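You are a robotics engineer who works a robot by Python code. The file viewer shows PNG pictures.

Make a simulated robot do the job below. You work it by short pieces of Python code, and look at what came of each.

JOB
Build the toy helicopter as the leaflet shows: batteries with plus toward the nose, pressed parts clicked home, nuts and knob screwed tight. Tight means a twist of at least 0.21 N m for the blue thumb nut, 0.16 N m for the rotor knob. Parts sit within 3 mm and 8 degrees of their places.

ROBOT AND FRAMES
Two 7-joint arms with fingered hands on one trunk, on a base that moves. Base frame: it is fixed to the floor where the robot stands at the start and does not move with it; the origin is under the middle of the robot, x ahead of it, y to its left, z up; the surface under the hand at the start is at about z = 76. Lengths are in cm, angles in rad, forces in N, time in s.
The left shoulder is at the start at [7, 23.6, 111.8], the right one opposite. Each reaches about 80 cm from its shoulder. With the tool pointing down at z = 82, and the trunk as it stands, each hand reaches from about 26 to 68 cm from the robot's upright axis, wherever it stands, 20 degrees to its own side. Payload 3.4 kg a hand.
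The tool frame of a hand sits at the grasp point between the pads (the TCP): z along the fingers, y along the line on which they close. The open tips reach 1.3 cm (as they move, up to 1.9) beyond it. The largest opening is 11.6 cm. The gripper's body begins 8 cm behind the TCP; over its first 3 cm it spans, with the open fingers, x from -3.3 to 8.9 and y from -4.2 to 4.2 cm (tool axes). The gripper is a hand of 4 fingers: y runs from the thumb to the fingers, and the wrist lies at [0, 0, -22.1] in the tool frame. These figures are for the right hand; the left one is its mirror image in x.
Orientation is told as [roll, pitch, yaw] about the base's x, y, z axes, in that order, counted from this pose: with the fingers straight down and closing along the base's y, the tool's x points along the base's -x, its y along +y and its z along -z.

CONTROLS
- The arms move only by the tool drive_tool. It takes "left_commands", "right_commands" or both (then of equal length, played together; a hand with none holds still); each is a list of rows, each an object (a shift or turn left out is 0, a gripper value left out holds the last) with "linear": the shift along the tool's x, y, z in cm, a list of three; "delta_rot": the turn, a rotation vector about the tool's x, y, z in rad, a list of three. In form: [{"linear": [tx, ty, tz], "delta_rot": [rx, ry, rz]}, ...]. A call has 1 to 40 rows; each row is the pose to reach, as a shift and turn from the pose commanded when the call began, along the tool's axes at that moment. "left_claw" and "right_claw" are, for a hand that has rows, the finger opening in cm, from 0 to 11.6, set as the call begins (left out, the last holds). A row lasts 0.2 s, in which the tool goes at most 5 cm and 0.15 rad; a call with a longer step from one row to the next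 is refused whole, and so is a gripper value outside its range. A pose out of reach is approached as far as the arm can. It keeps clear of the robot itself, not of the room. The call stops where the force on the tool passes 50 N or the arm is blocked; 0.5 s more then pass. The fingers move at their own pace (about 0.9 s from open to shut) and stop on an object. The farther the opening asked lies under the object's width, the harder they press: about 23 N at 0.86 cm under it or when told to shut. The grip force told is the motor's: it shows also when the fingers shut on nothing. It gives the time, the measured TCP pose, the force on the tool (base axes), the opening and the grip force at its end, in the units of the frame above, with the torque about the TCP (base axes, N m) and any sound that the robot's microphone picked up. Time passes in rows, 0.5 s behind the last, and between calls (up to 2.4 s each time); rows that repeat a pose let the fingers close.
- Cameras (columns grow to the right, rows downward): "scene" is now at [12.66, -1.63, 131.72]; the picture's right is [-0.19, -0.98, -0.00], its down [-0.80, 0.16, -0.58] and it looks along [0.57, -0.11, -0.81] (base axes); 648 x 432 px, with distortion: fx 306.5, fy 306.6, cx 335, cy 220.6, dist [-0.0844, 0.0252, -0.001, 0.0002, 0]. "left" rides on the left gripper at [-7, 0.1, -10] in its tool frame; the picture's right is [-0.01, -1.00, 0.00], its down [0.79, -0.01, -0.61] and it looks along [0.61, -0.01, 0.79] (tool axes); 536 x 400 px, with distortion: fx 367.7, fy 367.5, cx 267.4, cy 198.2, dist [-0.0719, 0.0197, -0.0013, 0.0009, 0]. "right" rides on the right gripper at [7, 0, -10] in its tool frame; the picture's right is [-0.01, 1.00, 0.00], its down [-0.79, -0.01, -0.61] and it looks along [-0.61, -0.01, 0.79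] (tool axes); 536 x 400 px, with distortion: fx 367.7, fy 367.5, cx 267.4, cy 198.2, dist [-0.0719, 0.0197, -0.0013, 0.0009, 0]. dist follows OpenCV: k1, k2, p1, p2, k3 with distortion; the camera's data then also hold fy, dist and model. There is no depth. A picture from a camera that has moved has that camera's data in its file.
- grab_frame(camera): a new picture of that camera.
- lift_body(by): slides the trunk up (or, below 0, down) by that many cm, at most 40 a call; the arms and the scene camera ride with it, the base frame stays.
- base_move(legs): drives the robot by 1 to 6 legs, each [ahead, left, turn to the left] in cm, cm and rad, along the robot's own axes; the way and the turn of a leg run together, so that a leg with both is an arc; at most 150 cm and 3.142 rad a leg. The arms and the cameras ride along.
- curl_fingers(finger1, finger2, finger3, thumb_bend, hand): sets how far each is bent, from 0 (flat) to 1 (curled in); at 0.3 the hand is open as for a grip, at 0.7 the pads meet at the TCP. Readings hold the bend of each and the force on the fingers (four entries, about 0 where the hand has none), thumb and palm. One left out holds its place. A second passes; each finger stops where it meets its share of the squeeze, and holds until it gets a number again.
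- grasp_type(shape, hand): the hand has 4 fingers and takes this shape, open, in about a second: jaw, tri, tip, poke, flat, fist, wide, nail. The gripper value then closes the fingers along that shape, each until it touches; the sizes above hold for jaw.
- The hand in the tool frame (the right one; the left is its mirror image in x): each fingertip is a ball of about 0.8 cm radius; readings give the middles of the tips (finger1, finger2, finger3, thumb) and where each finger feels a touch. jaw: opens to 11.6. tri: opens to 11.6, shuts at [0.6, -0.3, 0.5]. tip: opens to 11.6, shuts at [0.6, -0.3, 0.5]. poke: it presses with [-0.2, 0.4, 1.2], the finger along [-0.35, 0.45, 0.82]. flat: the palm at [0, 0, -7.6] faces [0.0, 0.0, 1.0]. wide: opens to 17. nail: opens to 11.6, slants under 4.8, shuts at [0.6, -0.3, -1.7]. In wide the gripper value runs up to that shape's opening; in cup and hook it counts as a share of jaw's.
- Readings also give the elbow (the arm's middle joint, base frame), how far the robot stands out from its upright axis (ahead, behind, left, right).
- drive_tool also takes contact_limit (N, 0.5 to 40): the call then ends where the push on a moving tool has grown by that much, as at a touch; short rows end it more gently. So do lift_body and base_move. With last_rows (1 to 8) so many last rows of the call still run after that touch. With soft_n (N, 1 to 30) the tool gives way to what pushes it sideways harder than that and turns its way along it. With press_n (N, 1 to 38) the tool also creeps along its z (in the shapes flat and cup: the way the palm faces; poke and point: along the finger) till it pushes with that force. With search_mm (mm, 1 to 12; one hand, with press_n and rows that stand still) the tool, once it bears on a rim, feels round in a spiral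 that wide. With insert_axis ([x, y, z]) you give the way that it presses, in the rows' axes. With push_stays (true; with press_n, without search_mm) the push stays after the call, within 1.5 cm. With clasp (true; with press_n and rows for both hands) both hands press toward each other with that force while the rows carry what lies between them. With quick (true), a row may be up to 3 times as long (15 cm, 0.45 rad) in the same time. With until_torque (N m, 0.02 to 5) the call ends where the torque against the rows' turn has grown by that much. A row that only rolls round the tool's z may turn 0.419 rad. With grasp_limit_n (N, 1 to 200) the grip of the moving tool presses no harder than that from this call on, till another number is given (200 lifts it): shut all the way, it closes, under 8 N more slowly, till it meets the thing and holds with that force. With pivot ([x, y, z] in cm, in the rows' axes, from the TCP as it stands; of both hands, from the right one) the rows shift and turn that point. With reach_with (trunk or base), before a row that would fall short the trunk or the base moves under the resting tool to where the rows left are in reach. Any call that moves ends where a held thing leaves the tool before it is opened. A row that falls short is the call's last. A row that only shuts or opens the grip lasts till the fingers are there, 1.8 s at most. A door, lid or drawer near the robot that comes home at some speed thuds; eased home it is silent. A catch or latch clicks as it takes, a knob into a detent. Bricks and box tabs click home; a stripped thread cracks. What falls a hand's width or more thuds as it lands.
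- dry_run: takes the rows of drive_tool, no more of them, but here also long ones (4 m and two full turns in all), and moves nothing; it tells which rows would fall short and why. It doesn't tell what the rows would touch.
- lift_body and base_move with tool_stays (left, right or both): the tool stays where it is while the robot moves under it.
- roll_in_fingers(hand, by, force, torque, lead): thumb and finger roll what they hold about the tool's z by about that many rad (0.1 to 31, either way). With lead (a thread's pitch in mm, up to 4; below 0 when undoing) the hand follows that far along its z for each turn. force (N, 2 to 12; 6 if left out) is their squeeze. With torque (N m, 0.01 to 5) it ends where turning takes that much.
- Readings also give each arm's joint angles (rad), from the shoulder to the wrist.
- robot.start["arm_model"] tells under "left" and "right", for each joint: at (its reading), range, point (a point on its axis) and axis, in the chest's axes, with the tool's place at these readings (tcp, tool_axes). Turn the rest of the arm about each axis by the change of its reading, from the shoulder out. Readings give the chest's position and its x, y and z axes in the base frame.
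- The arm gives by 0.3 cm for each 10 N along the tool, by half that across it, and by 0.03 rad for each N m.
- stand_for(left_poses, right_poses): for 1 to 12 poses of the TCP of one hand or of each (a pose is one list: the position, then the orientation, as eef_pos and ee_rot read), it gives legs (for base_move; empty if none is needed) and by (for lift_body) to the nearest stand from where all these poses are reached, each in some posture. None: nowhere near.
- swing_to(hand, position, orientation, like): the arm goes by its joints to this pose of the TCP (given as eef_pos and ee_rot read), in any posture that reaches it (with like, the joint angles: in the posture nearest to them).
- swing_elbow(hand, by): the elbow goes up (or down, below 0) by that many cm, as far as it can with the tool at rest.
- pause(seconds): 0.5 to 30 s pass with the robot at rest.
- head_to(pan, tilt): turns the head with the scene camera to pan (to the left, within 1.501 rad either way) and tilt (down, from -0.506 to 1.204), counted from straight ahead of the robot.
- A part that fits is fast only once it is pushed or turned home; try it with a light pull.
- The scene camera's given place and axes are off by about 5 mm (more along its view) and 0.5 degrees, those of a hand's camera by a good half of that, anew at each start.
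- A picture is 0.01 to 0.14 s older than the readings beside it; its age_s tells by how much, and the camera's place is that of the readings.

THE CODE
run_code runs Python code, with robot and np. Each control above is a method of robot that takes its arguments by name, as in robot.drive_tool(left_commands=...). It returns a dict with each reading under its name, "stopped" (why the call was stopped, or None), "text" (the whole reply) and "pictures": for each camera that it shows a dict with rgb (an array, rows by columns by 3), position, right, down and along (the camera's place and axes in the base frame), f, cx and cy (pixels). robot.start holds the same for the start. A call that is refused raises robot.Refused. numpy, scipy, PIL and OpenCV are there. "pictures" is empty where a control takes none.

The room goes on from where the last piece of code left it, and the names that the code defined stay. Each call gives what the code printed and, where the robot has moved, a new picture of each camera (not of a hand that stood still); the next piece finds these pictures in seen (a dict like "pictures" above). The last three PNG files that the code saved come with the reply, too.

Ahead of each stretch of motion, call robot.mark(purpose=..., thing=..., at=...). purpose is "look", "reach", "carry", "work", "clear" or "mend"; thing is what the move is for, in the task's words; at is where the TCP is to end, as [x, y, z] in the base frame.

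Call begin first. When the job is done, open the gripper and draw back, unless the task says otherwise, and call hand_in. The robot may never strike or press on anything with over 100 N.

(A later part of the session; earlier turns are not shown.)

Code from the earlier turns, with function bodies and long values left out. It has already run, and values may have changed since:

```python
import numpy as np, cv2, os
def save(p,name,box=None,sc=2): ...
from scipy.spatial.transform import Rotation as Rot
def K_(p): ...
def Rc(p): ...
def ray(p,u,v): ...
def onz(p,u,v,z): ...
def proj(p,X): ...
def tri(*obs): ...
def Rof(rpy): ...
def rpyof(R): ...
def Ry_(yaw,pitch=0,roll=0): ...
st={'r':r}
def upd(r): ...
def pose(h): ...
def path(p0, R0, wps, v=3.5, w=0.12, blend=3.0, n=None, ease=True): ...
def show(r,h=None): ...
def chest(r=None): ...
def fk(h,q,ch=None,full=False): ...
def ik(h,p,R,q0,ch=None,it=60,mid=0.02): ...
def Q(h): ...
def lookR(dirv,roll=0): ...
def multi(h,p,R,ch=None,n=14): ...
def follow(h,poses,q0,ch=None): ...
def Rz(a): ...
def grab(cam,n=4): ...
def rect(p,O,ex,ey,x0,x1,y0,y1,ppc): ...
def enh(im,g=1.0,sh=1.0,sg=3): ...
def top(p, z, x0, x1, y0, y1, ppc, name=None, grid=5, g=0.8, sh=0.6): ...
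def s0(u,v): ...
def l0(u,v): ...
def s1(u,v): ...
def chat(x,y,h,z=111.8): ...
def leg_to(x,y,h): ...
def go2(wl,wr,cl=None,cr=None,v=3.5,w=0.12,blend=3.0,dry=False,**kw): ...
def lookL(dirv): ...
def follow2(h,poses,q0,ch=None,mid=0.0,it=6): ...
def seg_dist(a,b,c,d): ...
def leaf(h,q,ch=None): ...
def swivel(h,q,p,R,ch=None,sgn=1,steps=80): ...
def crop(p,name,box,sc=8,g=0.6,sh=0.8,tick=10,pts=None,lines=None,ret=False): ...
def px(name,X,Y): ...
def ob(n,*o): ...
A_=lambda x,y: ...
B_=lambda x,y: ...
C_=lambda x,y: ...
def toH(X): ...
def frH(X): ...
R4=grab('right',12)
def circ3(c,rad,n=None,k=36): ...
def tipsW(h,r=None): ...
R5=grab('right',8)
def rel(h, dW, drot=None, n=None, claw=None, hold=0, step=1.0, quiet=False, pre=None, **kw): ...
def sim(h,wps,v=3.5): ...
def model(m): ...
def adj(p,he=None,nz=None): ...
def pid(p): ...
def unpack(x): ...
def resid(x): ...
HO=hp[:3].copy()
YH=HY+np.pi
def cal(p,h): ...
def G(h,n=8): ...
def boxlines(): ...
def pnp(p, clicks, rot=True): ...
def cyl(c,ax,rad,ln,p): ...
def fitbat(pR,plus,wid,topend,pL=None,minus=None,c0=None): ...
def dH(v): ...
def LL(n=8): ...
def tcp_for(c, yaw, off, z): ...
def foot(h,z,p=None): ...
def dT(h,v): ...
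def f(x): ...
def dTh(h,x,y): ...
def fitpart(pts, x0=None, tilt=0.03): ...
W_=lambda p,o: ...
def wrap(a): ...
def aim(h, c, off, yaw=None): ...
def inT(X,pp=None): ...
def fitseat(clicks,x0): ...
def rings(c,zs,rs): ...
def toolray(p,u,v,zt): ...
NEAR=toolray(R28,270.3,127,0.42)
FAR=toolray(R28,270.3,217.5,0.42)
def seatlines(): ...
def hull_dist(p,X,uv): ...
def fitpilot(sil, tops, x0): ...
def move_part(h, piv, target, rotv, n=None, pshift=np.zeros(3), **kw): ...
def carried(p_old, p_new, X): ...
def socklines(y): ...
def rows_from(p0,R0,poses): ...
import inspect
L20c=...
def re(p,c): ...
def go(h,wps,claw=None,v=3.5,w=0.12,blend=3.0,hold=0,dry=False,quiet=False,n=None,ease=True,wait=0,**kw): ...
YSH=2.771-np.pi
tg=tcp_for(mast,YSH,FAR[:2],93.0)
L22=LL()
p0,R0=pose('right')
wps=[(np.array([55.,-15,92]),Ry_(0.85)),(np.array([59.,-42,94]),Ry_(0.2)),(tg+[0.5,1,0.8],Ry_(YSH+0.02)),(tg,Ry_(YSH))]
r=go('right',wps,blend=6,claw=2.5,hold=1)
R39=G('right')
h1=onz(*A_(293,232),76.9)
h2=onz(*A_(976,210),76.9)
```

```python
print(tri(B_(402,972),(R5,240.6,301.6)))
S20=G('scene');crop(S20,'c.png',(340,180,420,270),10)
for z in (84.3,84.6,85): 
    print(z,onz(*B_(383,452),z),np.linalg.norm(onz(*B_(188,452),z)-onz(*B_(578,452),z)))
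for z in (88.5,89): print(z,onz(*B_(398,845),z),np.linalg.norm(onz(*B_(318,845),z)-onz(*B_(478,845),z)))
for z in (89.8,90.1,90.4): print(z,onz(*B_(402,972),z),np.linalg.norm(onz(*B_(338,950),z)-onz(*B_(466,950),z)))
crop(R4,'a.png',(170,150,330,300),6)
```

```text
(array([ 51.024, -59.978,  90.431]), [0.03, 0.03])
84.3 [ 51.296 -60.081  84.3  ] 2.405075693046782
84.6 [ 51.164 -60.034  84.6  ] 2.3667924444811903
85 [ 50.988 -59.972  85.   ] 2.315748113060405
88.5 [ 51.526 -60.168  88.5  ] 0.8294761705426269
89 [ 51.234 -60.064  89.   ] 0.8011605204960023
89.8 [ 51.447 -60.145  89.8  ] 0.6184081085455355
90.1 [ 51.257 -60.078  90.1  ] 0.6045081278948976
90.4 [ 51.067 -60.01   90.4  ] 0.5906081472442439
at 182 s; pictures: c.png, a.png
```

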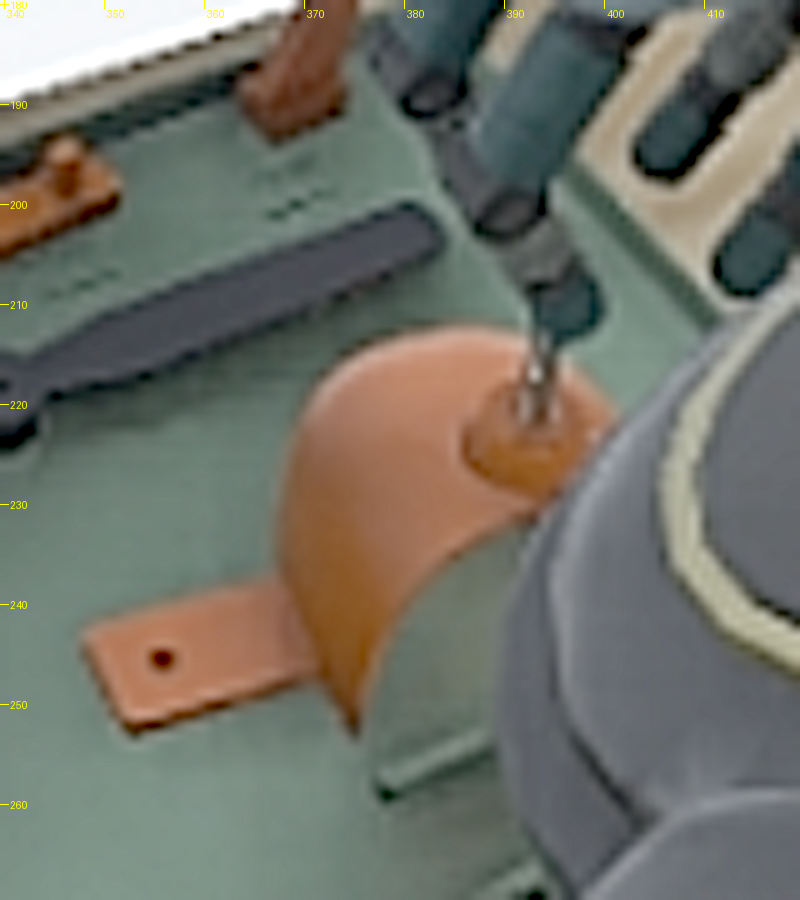

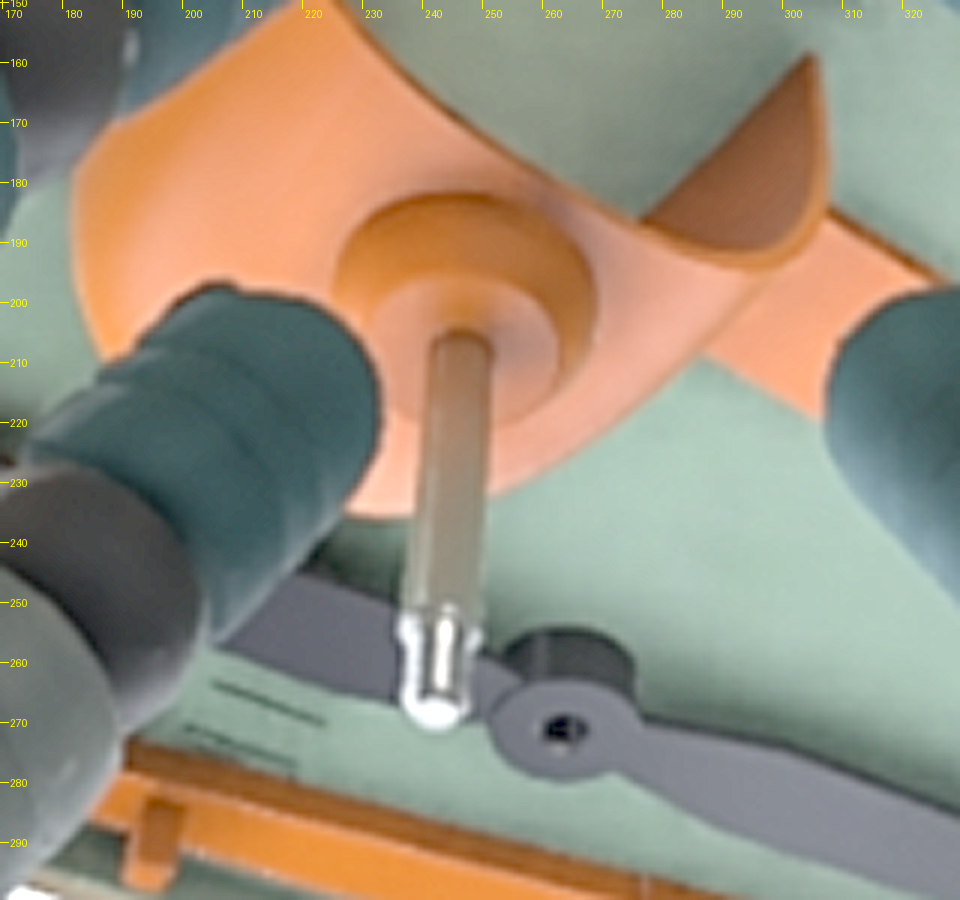

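```python
mast=np.array([51.04,-59.99,90.43]);d_,dy=aim('right',mast,FAR[:2],-0.356)
p0,R0=pose('right')
r=rel('right',[d_[0],d_[1],88.25-p0[2]],drot=[0,0,dy],n=3,pre=[d_[0],d_[1],-1.2],contact_limit=8)
R40=G('right');crop(R40,'a.png',(160,80,390,300),4,lines=[circ3(np.r_[mast[:2],z],0.4) for z in (84.9,87.83,89.35)])
```

```text
aim [-0.016  0.108  0.   ] 0.021
right pos [49.47, -59.48, 88.25] rot [0.001, -0.002, -0.349] F [0.6, 0.6, 1.2] T [0.01, -0.01, 0.0] w 2.42 gf 0.1
  t 184.2 stopped: None ["right joints allow a turn about the tool's z of: [0.873, -5.061]"]
  tips [[1.96, 2.11, 0.51], [-1.88, 2.13, 0.54], [-1.98, -1.99, 0.51], [1.87, -2.09, 0.51]] ff [0.1, 0.0, 0.1, 0.0, 0.1, 0.1]
at 184 s; pictures: scene, right, a.png
```

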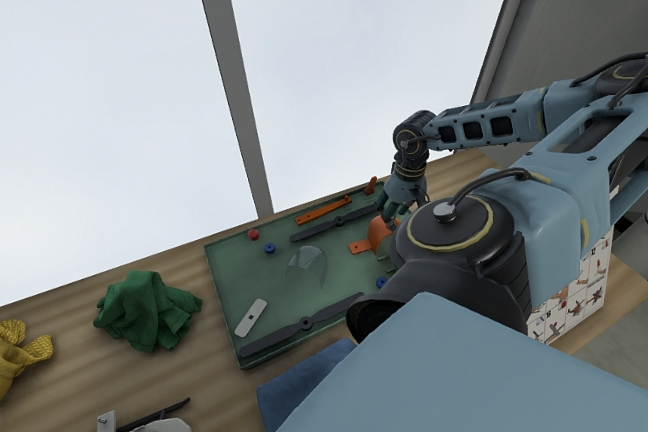

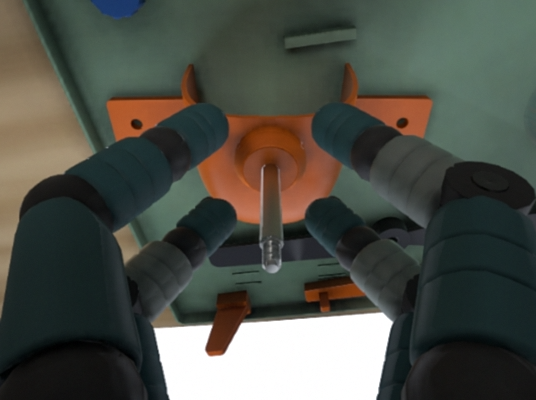

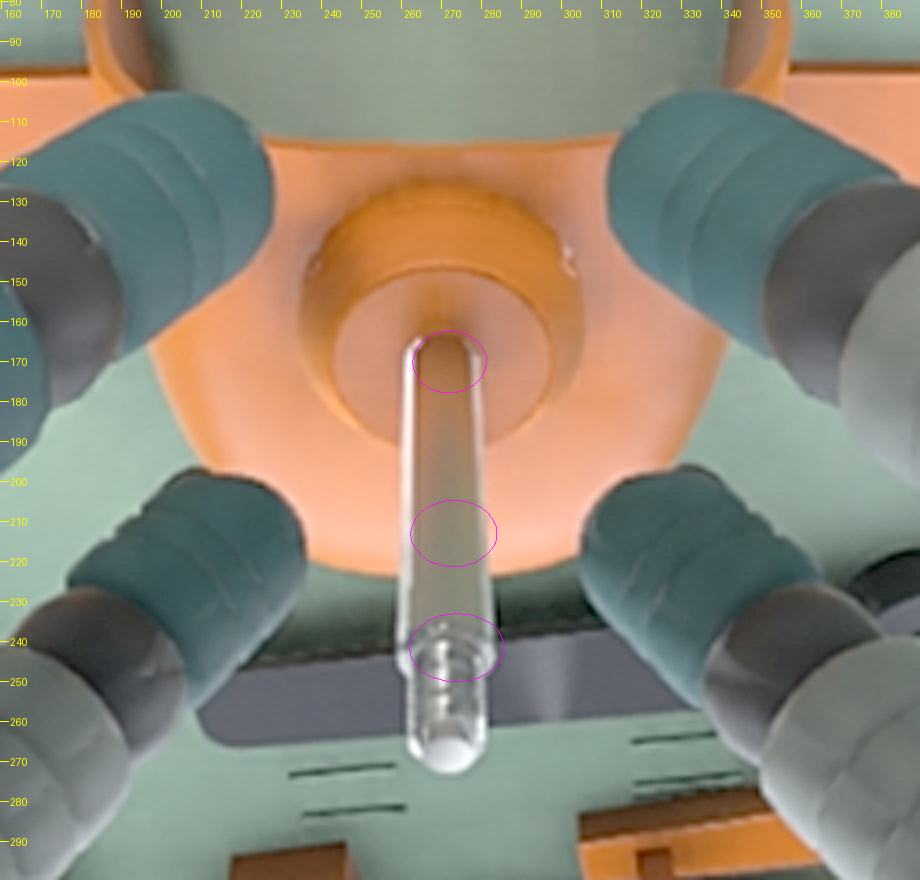

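```python
p,R=pose('right');print(FAR,NEAR)
print(proj(R40,p+R@np.array([FAR[0],FAR[1],0.5])),proj(R40,p+R@np.array([-1.9,0,0.5])),proj(R40,p+R@np.array([NEAR[0],NEAR[1],0.5])))
print(tri(A_(447,750),(R39,)+B_(402,972)[1:],(R5,240.6,301.6)))
print(tri(A_(443,357),(R39,)+B_(383,452)[1:]))
T=[p+R@np.array([FAR[0] if t[0]<0 else NEAR[0],t[1],t[2]]) for t in st['r']['right_fingertips']]
crop(R40,'b.png',(160,80,390,300),4,lines=[circ3(t,0.7,t-R40['position']) for t in T])
```

```text
[-1.642 -0.038  0.42 ] [ 2.037 -0.023  0.42 ]
[270.53  211.749] [271.57 217.02] [270.504 120.849]
(array([ 50.947, -60.004,  90.528]), [0.06, 0.04, 0.06])
(array([ 51.182, -60.079,  84.534]), [0.04, 0.04])
at 184 s; pictures: b.png
```

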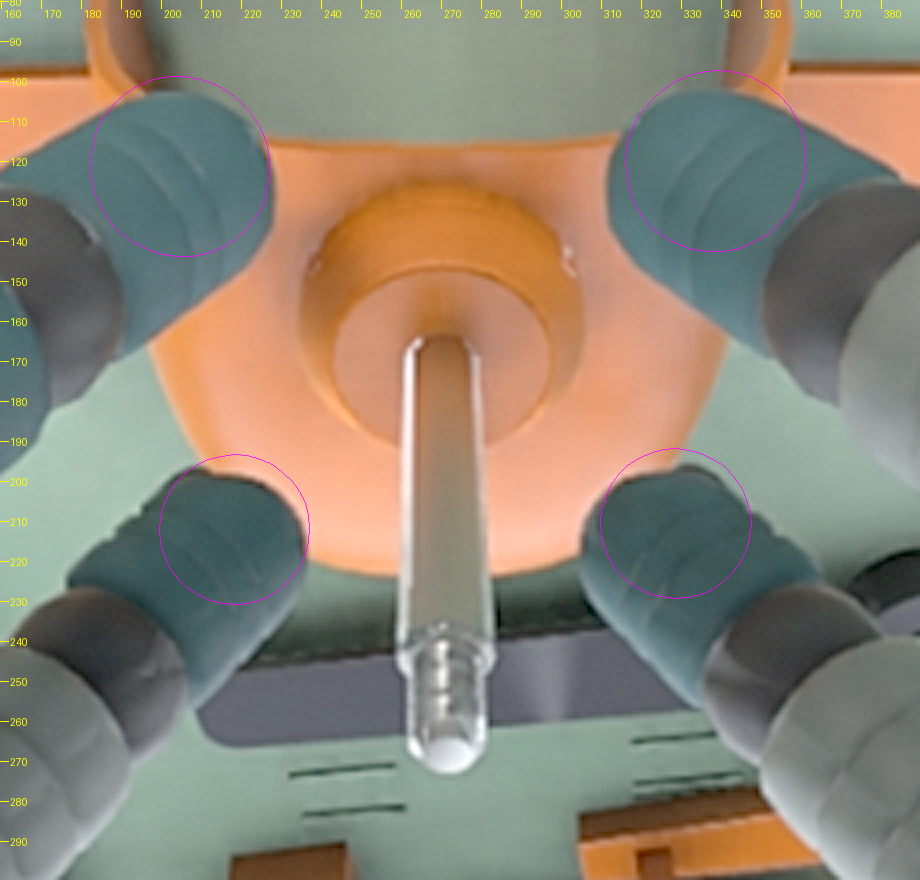

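```python
FAR=np.array([-1.85,-0.04,0.42]);NEAR=np.array([1.9,-0.02,0.42])
r=rel('right',R@np.array([0.22,0,0]),n=1,hold=4,claw=0)
R41=G('right');crop(R41,'a.png',(90,50,450,300),3)
```

```text
right pos [49.26, -59.45, 88.14] rot [0.001, -0.002, -0.349] F [0.1, -0.6, -0.2] T [-0.02, 0.02, 0.01] w 0.01 gf 22.8
  t 185.8 stopped: None ["right joints allow a turn about the tool's z of: [0.873, -5.061]"]
  tips [[1.93, 0.45, 0.45], [-1.99, 0.78, 0.52], [-1.83, -0.85, 0.52], [1.89, -0.43, 0.37]] ff [0.1, 18.1, 18.0, 0.1, 0.1, 0.0]
at 186 s; pictures: scene, right, a.png
```

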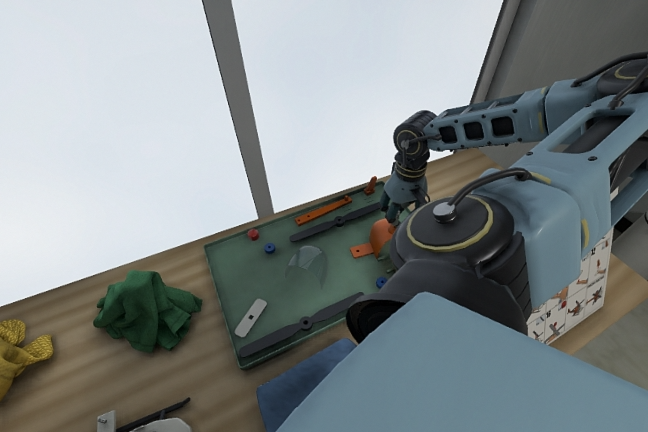

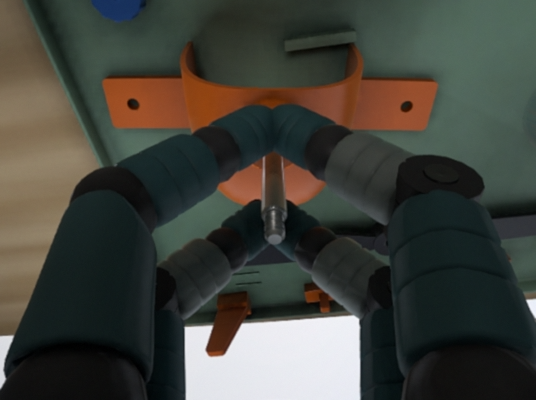

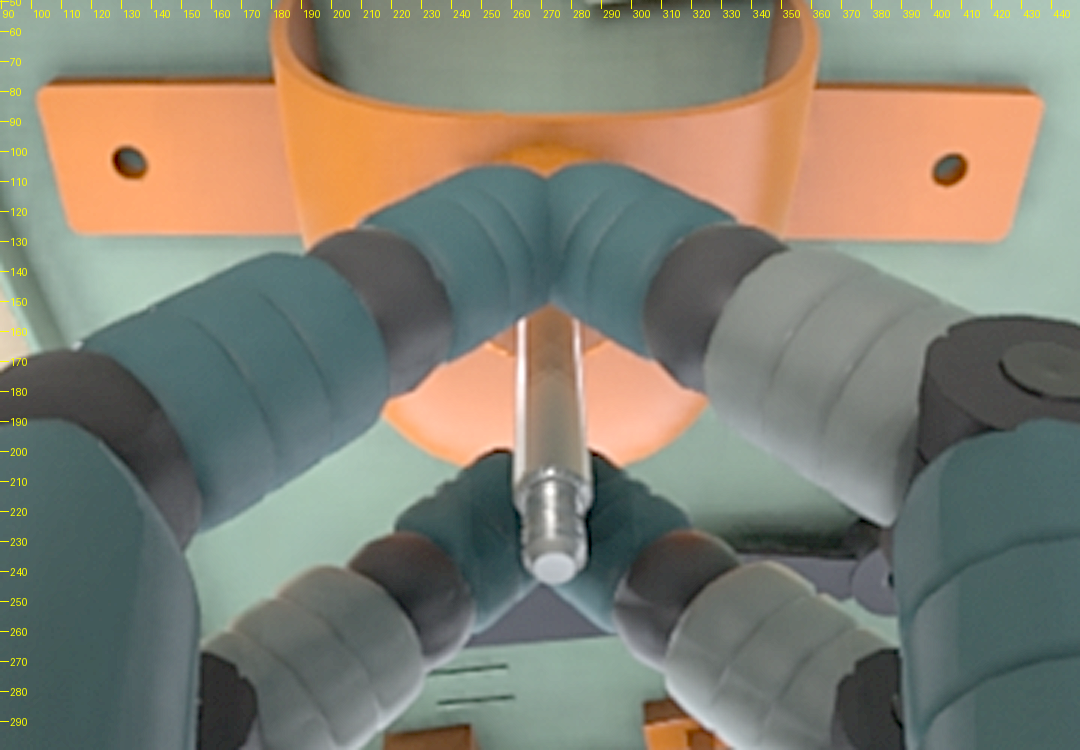

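```python
print(r['text'])
p,R=pose('right')
h1=onz(*A_(130,161),76.9);h2=onz(*A_(949,170),76.9);print(h1,h2,np.linalg.norm(h1-h2),(h1+h2)/2,R.T@((h1+h2)/2-p))
print(R.T@(onz(*A_(553,567),90.45)-p), R.T@(mast-p))
S21=G('scene');crop(S21,'c.png',(340,180,420,270),10)
crop(R41,'b.png',(220,150,330,270),8,g=0.5)
```

```text
time_s: 185.8
left_eef_pos: [34.71, 21.69, 93.52]
left_ee_rot: [-0.002, 0.218, 2.213]
left_force: [-0.1, -1.1, -0.9]
left_mean force: [0.18, -0.17, -0.11]
left_wrist_torque: [-0.03, 0.0, -0.01]
left_gripper_width: 11.61
left_gripper_force: 0.1
left_shape: jaw
left_bend: [0.3, 0.3, 0.3, 0.3]
left_finger forces: [0.1, 0.0, 0.0, 0.0, 0.0, 0.0]
left_fingertips: [[-1.92, 6.56, 0.46], [1.92, 6.63, 0.5], [1.87, -6.57, 0.49], [-1.89, -6.6, 0.4]]
left_joint angles: [1.51, 1.548, -1.686, 2.368, -1.6, 1.253, 1.094]
left_elbow: [3.84, 36.69, 119.15]
right_eef_pos: [49.26, -59.45, 88.14]
right_ee_rot: [0.001, -0.002, -0.349]
right_force: [0.1, -0.6, -0.2]
right_mean force: [-0.1, -0.2, 0.08]
right_wrist_torque: [-0.02, 0.02, 0.01]
right_gripper_width: 0.01
right_gripper_force: 22.8
right_shape: tip
right_bend: [0.71, 0.7, 0.7, 0.72]
right_finger forces: [0.1, 18.1, 18.0, 0.1, 0.1, 0.0]
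right_fingertips: [[1.93, 0.45, 0.45], [-1.99, 0.78, 0.52], [-1.83, -0.85, 0.52], [1.89, -0.43, 0.37]]
right_touch: [-, [-1.67, 0.35, 0.51], [-1.67, -0.38, 0.48], -]
right_joint angles: [1.066, 2.199, -1.634, 2.037, -1.508, 1.014, 2.086]
right_elbow: [23.03, -60.96, 126.34]
right joints allow a turn about the tool's z of: [0.873, -5.061]
trunk travel left (down, up): [-70.2, 23.8]
robot x, y, heading: [11.62, -14.75, 0.355]
stands out: [42.5, 26.3, 57.3, 60.7]
chest position: [11.63, -14.62, 119.67]
chest axes: [[0.9378, 0.3471, -0.0008], [-0.3471, 0.9378, 0.0006], [0.001, -0.0002, 1.0]]
head pan, tilt: [-1.052, 0.85]
[ 47.994 -67.833  76.9  ] [ 54.102 -52.118  76.9  ] 16.85945899175157 [ 51.048 -59.976  76.9  ] [-1.837  0.106 11.244]
[-0.275  0.096 -2.309] [-1.862  0.104 -2.286]
at 186 s; pictures: c.png, b.png
```

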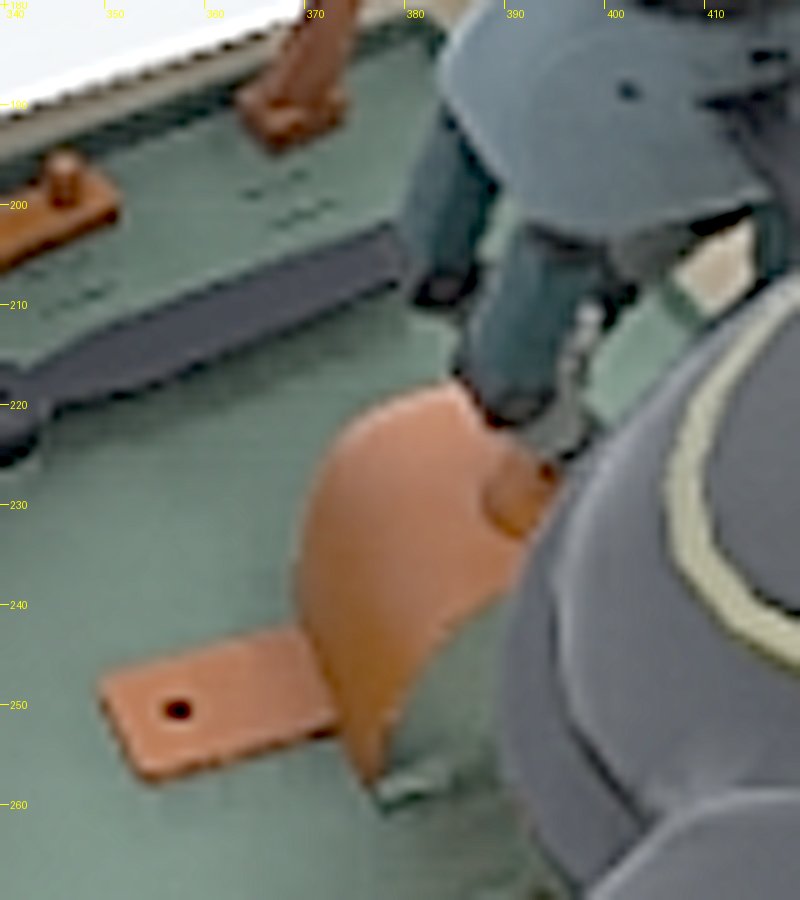

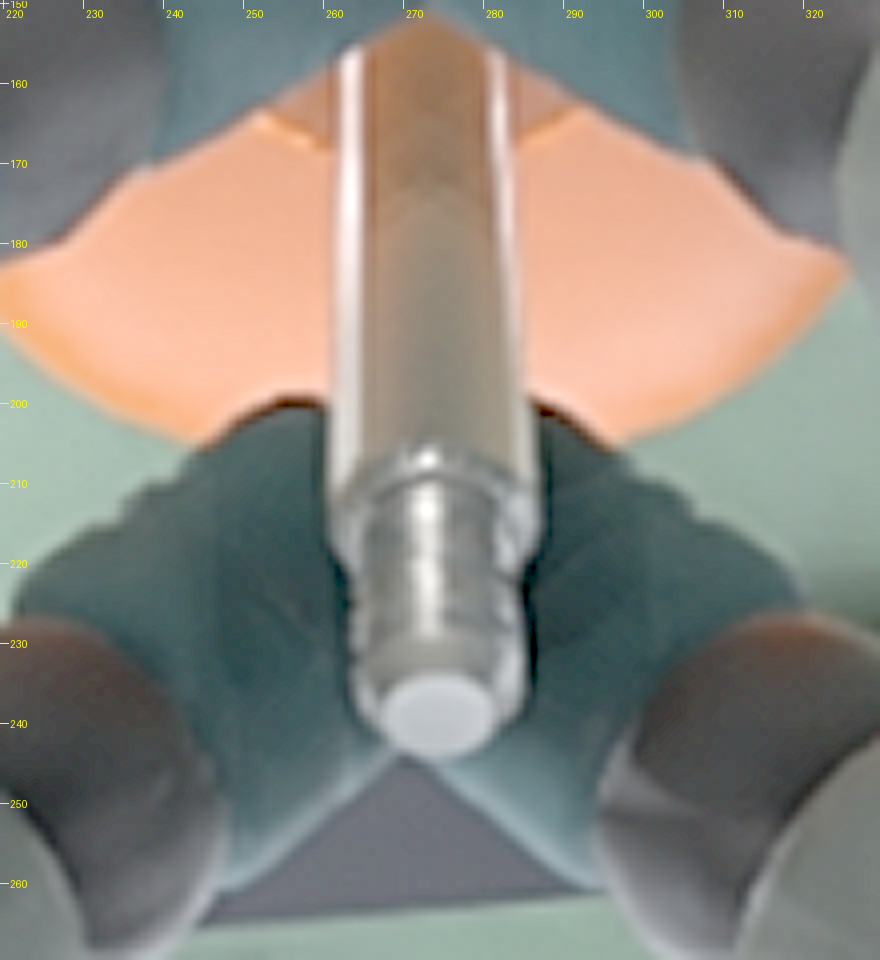

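```python
g=robot.grab_frame(camera='right');print(g['text'][:1500]);print(g.keys())
```

```text
taken
dict_keys(['stopped', 'text', 'taken', 'pictures'])
at 186 s; pictures: none, as the robot has not moved
```

```python
p,R=pose('right')
hm=(h1+h2)/2;ang=np.arctan2(*(h2-h1)[1::-1]);print(ang-np.pi/2)
m_t=R.T@(onz(*A_(553,567),90.45)-p);print(m_t)
dT=np.array([m_t[0]-1.8,m_t[1]+0.02,0]);
robot.mark(purpose='mend',thing='cabin shell',at=list(map(float,p+R@dT)))
rows=[dict(linear=[0,0,0])]*2+[dict(linear=list(map(float,dT*k/2))) for k in (1,2)]
r=upd(robot.drive_tool(right_commands=rows,right_claw=2.2));show(r,'right')
R42=G('right');crop(R42,'a.png',(160,20,390,240),4)
p,R=pose('right')
```

```text
-0.3707027303486048
[-0.275  0.096 -2.309]
right pos [51.28, -60.01, 88.31] rot [0.001, -0.002, -0.349] F [0.2, 0.1, 0.5] T [-0.01, 0.04, 0.03] w 2.12 gf 0.0
  t 188.1 stopped: None ["right joints allow a turn about the tool's z of: [0.873, -5.061]"]
at 188 s; pictures: scene, right, a.png
```

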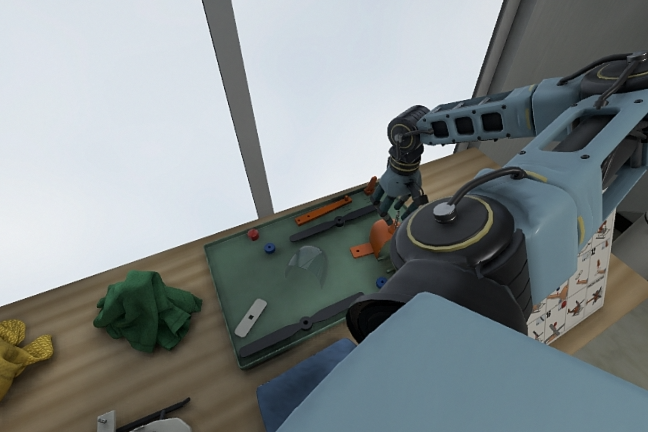

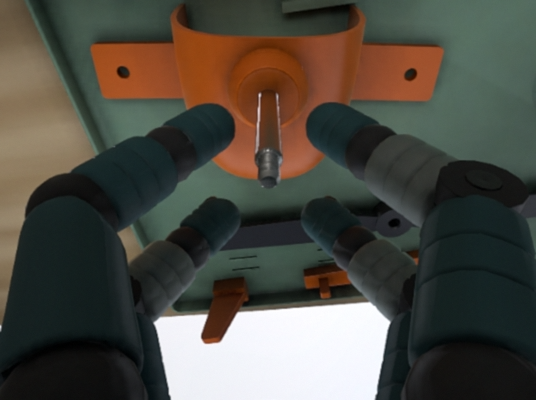

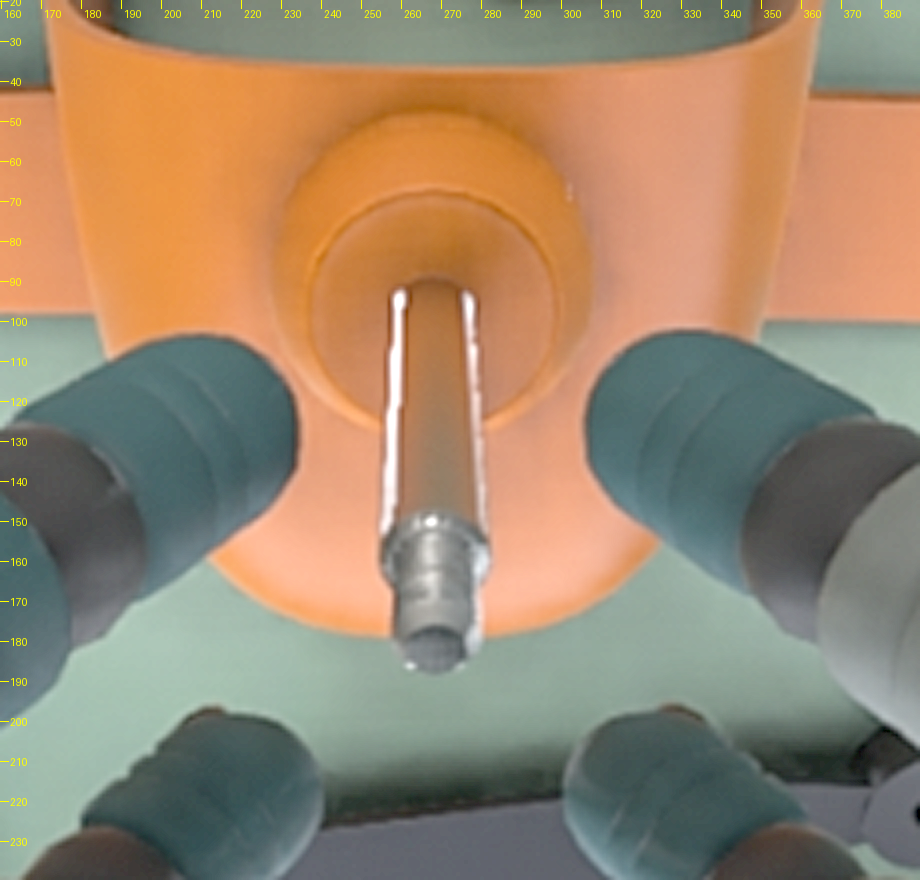

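```python
for c,z in [(A_(435,650),90.45),(A_(435,555),89.35),(A_(434,310),84.85)]: print(R.T@(onz(*c,z)-p))
print(tri(A_(435,650),(R41,)+(274.0,238.7)))
crop(R42,'b.png',(80,20,460,130),3)
print(proj(R42,p+R@np.array([1.8,0,0.45])))
```

```text
[ 1.73  -0.094 -2.144]
[ 1.782 -0.088 -1.044]
[ 1.789 -0.073  3.456]
(array([ 49.824, -59.565,  90.14 ]), [0.02, 0.02])
[270.904 133.256]
at 188 s; pictures: b.png
```

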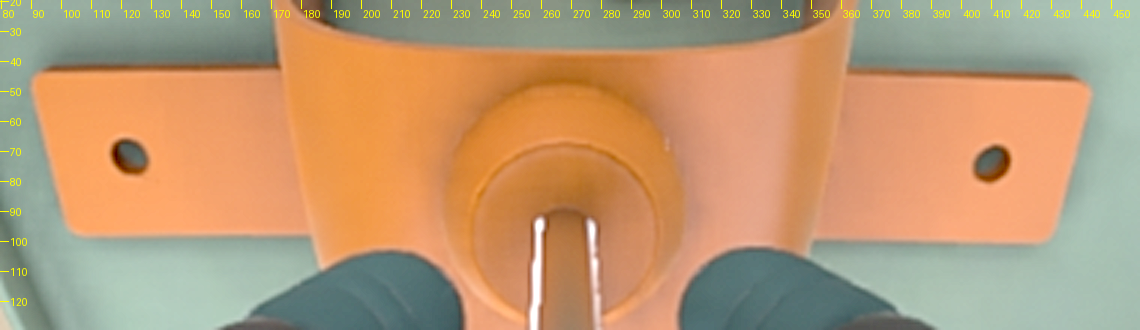

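```python
offs=[];rots=[]
for n in ['R35','R36','R37','R38','R39','R40','R41','R42','R28','R20','R16']:
    P_=globals()[n];tp,tR=P_['tool'];offs.append(tR.T@(P_['position']-tp));rots.append(tR.T@Rc(P_))
print(np.array(offs).round(2));CT=np.median(offs,0);CR=Rot.from_matrix(np.array(rots)).mean().as_matrix();print(CT,CR)
def TP(p):
    R=Rc(p)@CR.T;return p['position']-R@CT,R
def tray_(p,u,v,zt):
    q=dict(p);q['tool']=TP(p);return toolray(q,u,v,zt)
print(tray_(R42,270,127,0.45),tray_(R42,270,218,0.45))
tp,tR=TP(R42);print(tp,rpyof(tR))
for c,z in [(A_(435,650),90.45),(A_(435,555),89.35),(A_(434,310),84.85)]: print(tR.T@(onz(*c,z)-tp))
h1=onz(*B_(130,157),76.9);h2=onz(*B_(992,163),76.9);print(np.linalg.norm(h1-h2),tR.T@((h1+h2)/2-tp))
tp,tR=TP(R40);print('before',tR.T@(onz(R40,271.4,267.1,90.45)-tp),tR.T@(onz(R40,270.4,168.9,84.85)-tp))
```

```text
[[  7.09   0.02 -10.04]
 [  6.99  -0.01 -10.05]
 [  7.07  -0.18  -9.97]
 [  7.14  -0.14 -10.06]
 [  6.95  -0.17 -10.12]
 [  7.05  -0.1  -10.13]
 [  7.09  -0.07 -10.09]
 [  7.14  -0.1   -9.96]
 [  7.17  -0.08 -10.02]
 [  7.15  -0.09 -10.18]
 [  7.07  -0.1  -10.1 ]]
[  7.087  -0.095 -10.061] [[-0.01  -0.797 -0.604]
 [ 1.    -0.009 -0.005]
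 [-0.002 -0.604  0.797]]
[ 1.917 -0.048  0.45 ] [-1.814 -0.069  0.45 ]
[ 51.241 -59.973  88.21 ] [ 0.003 -0.002 -0.349]
[ 1.68  -0.111 -2.243]
[ 1.732 -0.106 -1.143]
[ 1.739 -0.1    3.357]
16.89601441189118 [ 0.117 -0.157 11.31 ]
before [-1.67  -0.042 -2.128] [-1.573 -0.028  3.472]
at 188 s; pictures: none, as the robot has not moved
```

```python
NEAR=np.array([1.917,-0.048,0.45]);FAR=np.array([-1.814,-0.069,0.45])
r=upd(robot.drive_tool(right_commands=[dict(linear=[-0.19,-0.06,0])]))
r=rel('right',[0,0,0],n=1,hold=3,claw=0,grasp_limit_n=5);print(r.get('right_touch'))
R43=G('right');crop(R43,'a.png',(80,20,460,240),3)
```

```text
right pos [51.39, -60.17, 88.2] rot [0.001, -0.002, -0.349] F [-0.9, 1.1, 0.1] T [0.02, -0.02, 0.0] w 0.13 gf 4.8
  t 190.2 stopped: None ["right joints allow a turn about the tool's z of: [0.873, -5.061]"]
  tips [[1.9, 0.99, 0.52], [-1.9, 0.66, 0.43], [-1.92, -0.51, 0.4], [1.88, -0.95, 0.51]] ff [5.7, 0.0, 0.0, 0.0, 5.7, 0.1]
[[1.81, 0.41, 0.55], None, None, [1.82, -0.46, 0.48]]
at 190 s; pictures: scene, right, a.png
```

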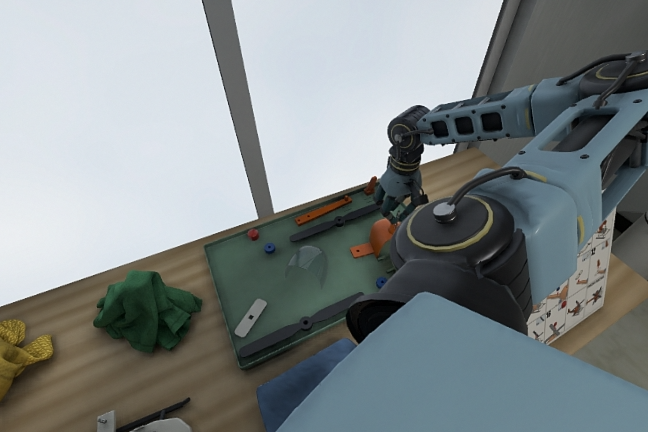

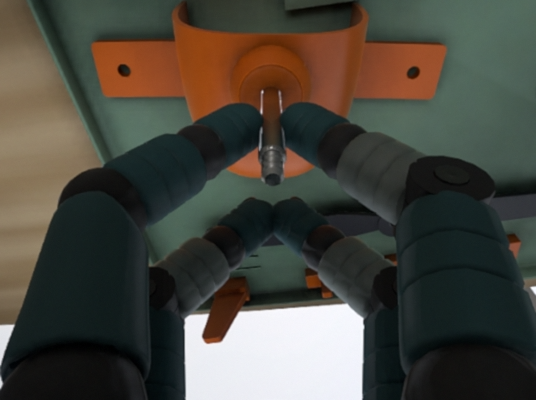

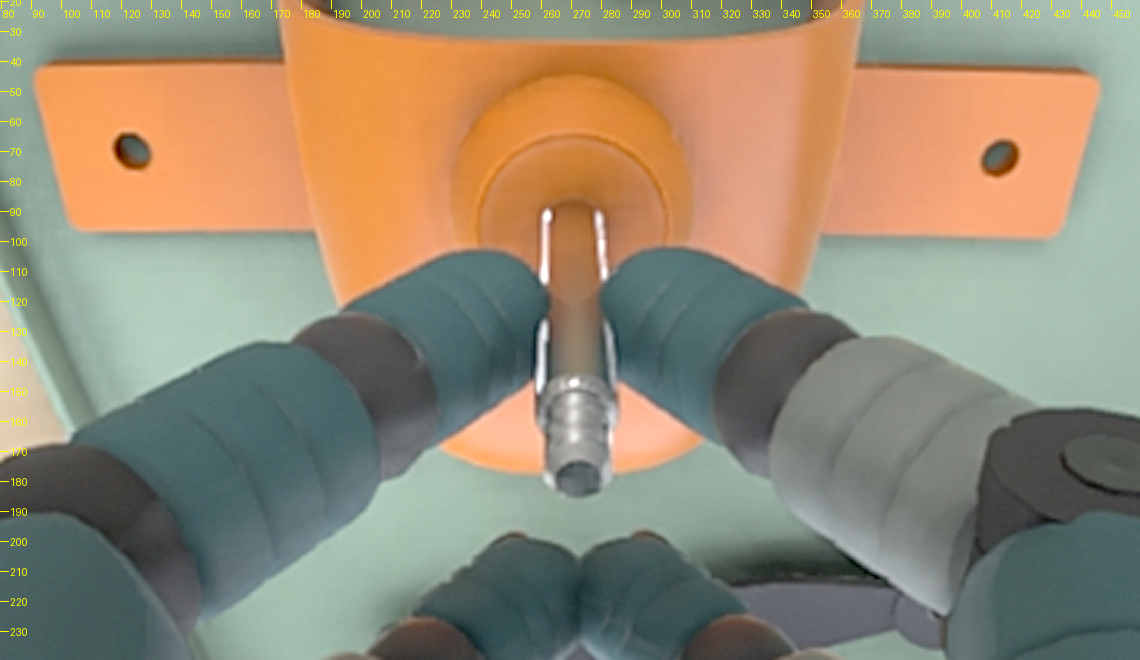

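```python
robot.mark(purpose='carry',thing='cabin shell',at=list(map(float,tcp_for(frH([1.5,0,0]),YH,NEAR[:2],HO[2]+11.8))))
R43b=G('right',4)
r=rel('right',[0,0,1.0],n=2,hold=5);print(r.get('right_touch'),r.get('right_mean force'))
R44=G('right');crop(R44,'a.png',(80,20,460,240),3)
print(np.abs(R43b['rgb'][150:200,255:290].astype(float)-R43['rgb'][150:200,255:290]).mean())
```

```text
right pos [51.4, -60.04, 89.14] rot [0.001, -0.002, -0.349] F [1.1, 0.0, -1.1] T [0.01, 0.0, 0.0] w 0.13 gf 4.7
  t 191.7 stopped: None ["right joints allow a turn about the tool's z of: [0.873, -5.061]"]
  tips [[1.9, 0.99, 0.52], [-1.9, 0.66, 0.43], [-1.92, -0.51, 0.4], [1.88, -0.95, 0.51]] ff [5.6, 0.0, 0.0, 0.1, 5.7, 0.0]
[[1.8, 0.35, 0.48], None, None, [1.8, -0.4, 0.55]] [-0.15, 0.19, -0.52]
0.4137142857142857
at 192 s; pictures: scene, right, a.png
```

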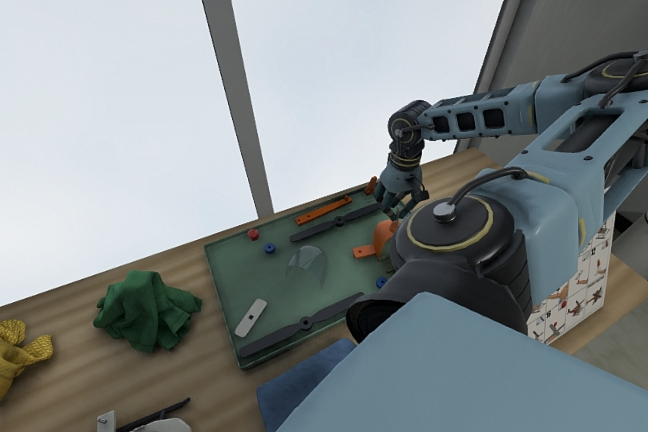

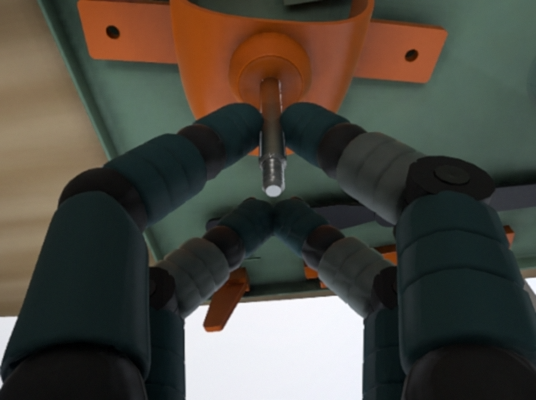

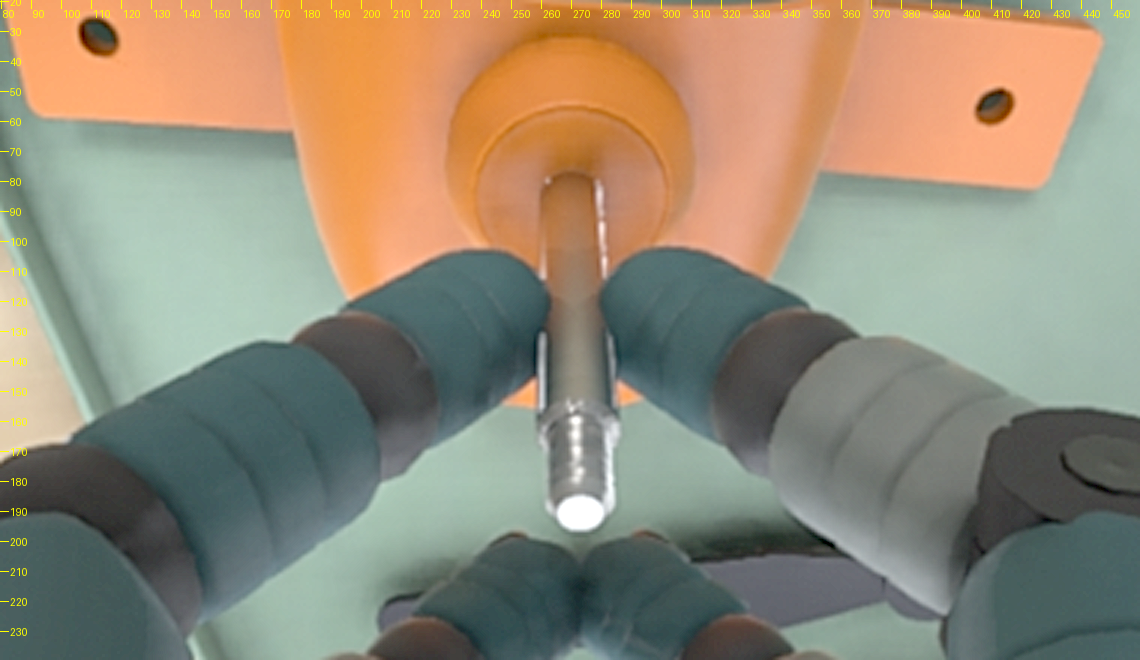

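```python
p0,R0=pose('right')
YT=YH-0.08*0
tg=tcp_for(frH([0,0,0]),YT,[2.15,0],HO[2]+12.8+3.2);print(tg)
wps=[(np.r_[p0[:2],96.],R0),(np.array([58.,-42,99.5]),Ry_(0.1)),(np.array([55.,-14,100]),Ry_(0.85)),(tg+[0,0,4.5],Ry_(YT)),(tg,Ry_(YT))]
sim('right',wps)
d=go('right',wps,v=2.8,blend=5,dry=True)
```

```text
[46.082 12.146 95.383]
  maxerr 0.0 minmargin 0.13 leaf 16.8 min elbow z 113.4 end [ 1.338 -0.18  -1.375  1.222 -1.868  1.709  1.982] [ 47.658 -18.117 114.189]
33 every row is in reach
right fingertips at the last pose, as now bent (base frame): [[44.8, 10.5, 94.9], [46.1, 14.1, 95.0], [47.2, 13.8, 95.0], [46.6, 10.0, 94.9]]
at 192 s; pictures: scene
```

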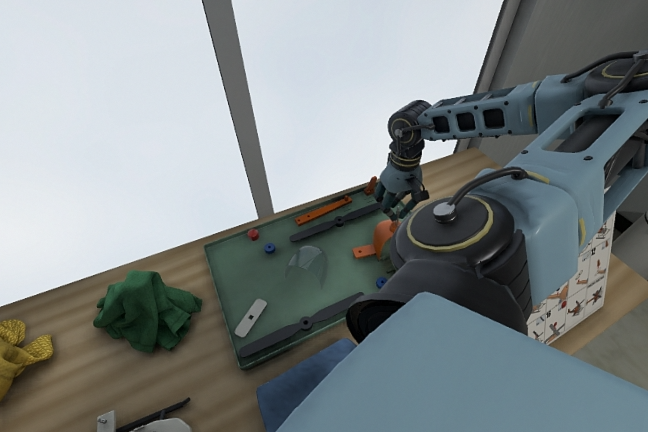

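```python
r=go('right',[(p0+[0,0,3.0],R0)],v=1.5);t_=r.get('right_touch');print(t_)
ok=t_ and t_[0] and abs(t_[0][0]-1.9)<0.17
if ok:
    r=go('right',wps,v=2.8,blend=5,hold=2);print(r.get('right_touch'))
R45=G('right');L23=LL()
crop(R45,'a.png',(60,0,480,260),3,lines=boxlines())
crop(L23,'b.png',(150,90,390,340),4,lines=boxlines())
```

```text
right pos [51.5, -60.08, 92.3] rot [0.001, -0.004, -0.349] F [-0.3, 0.4, -0.8] T [0.0, -0.03, 0.02] w 0.13 gf 5.5
  t 192.9 stopped: None ["right joints allow a turn about the tool's z of: [0.873, -5.061]"]
[[1.84, 0.4, 0.56], None, None, [1.88, -0.33, 0.45]]
right pos [46.08, 12.23, 95.48] rot [0.002, 0.0, 1.299] F [0.2, 0.3, -1.2] T [-0.01, 0.0, 0.0] w 0.08 gf 5.0
  t 200.5 stopped: None ["right joints allow a turn about the tool's z of: [1.047, -4.887]"]
[[1.81, 0.36, 0.5], None, None, [1.71, -0.26, 0.47]]
at 200 s; pictures: scene, right, a.png, b.png
```

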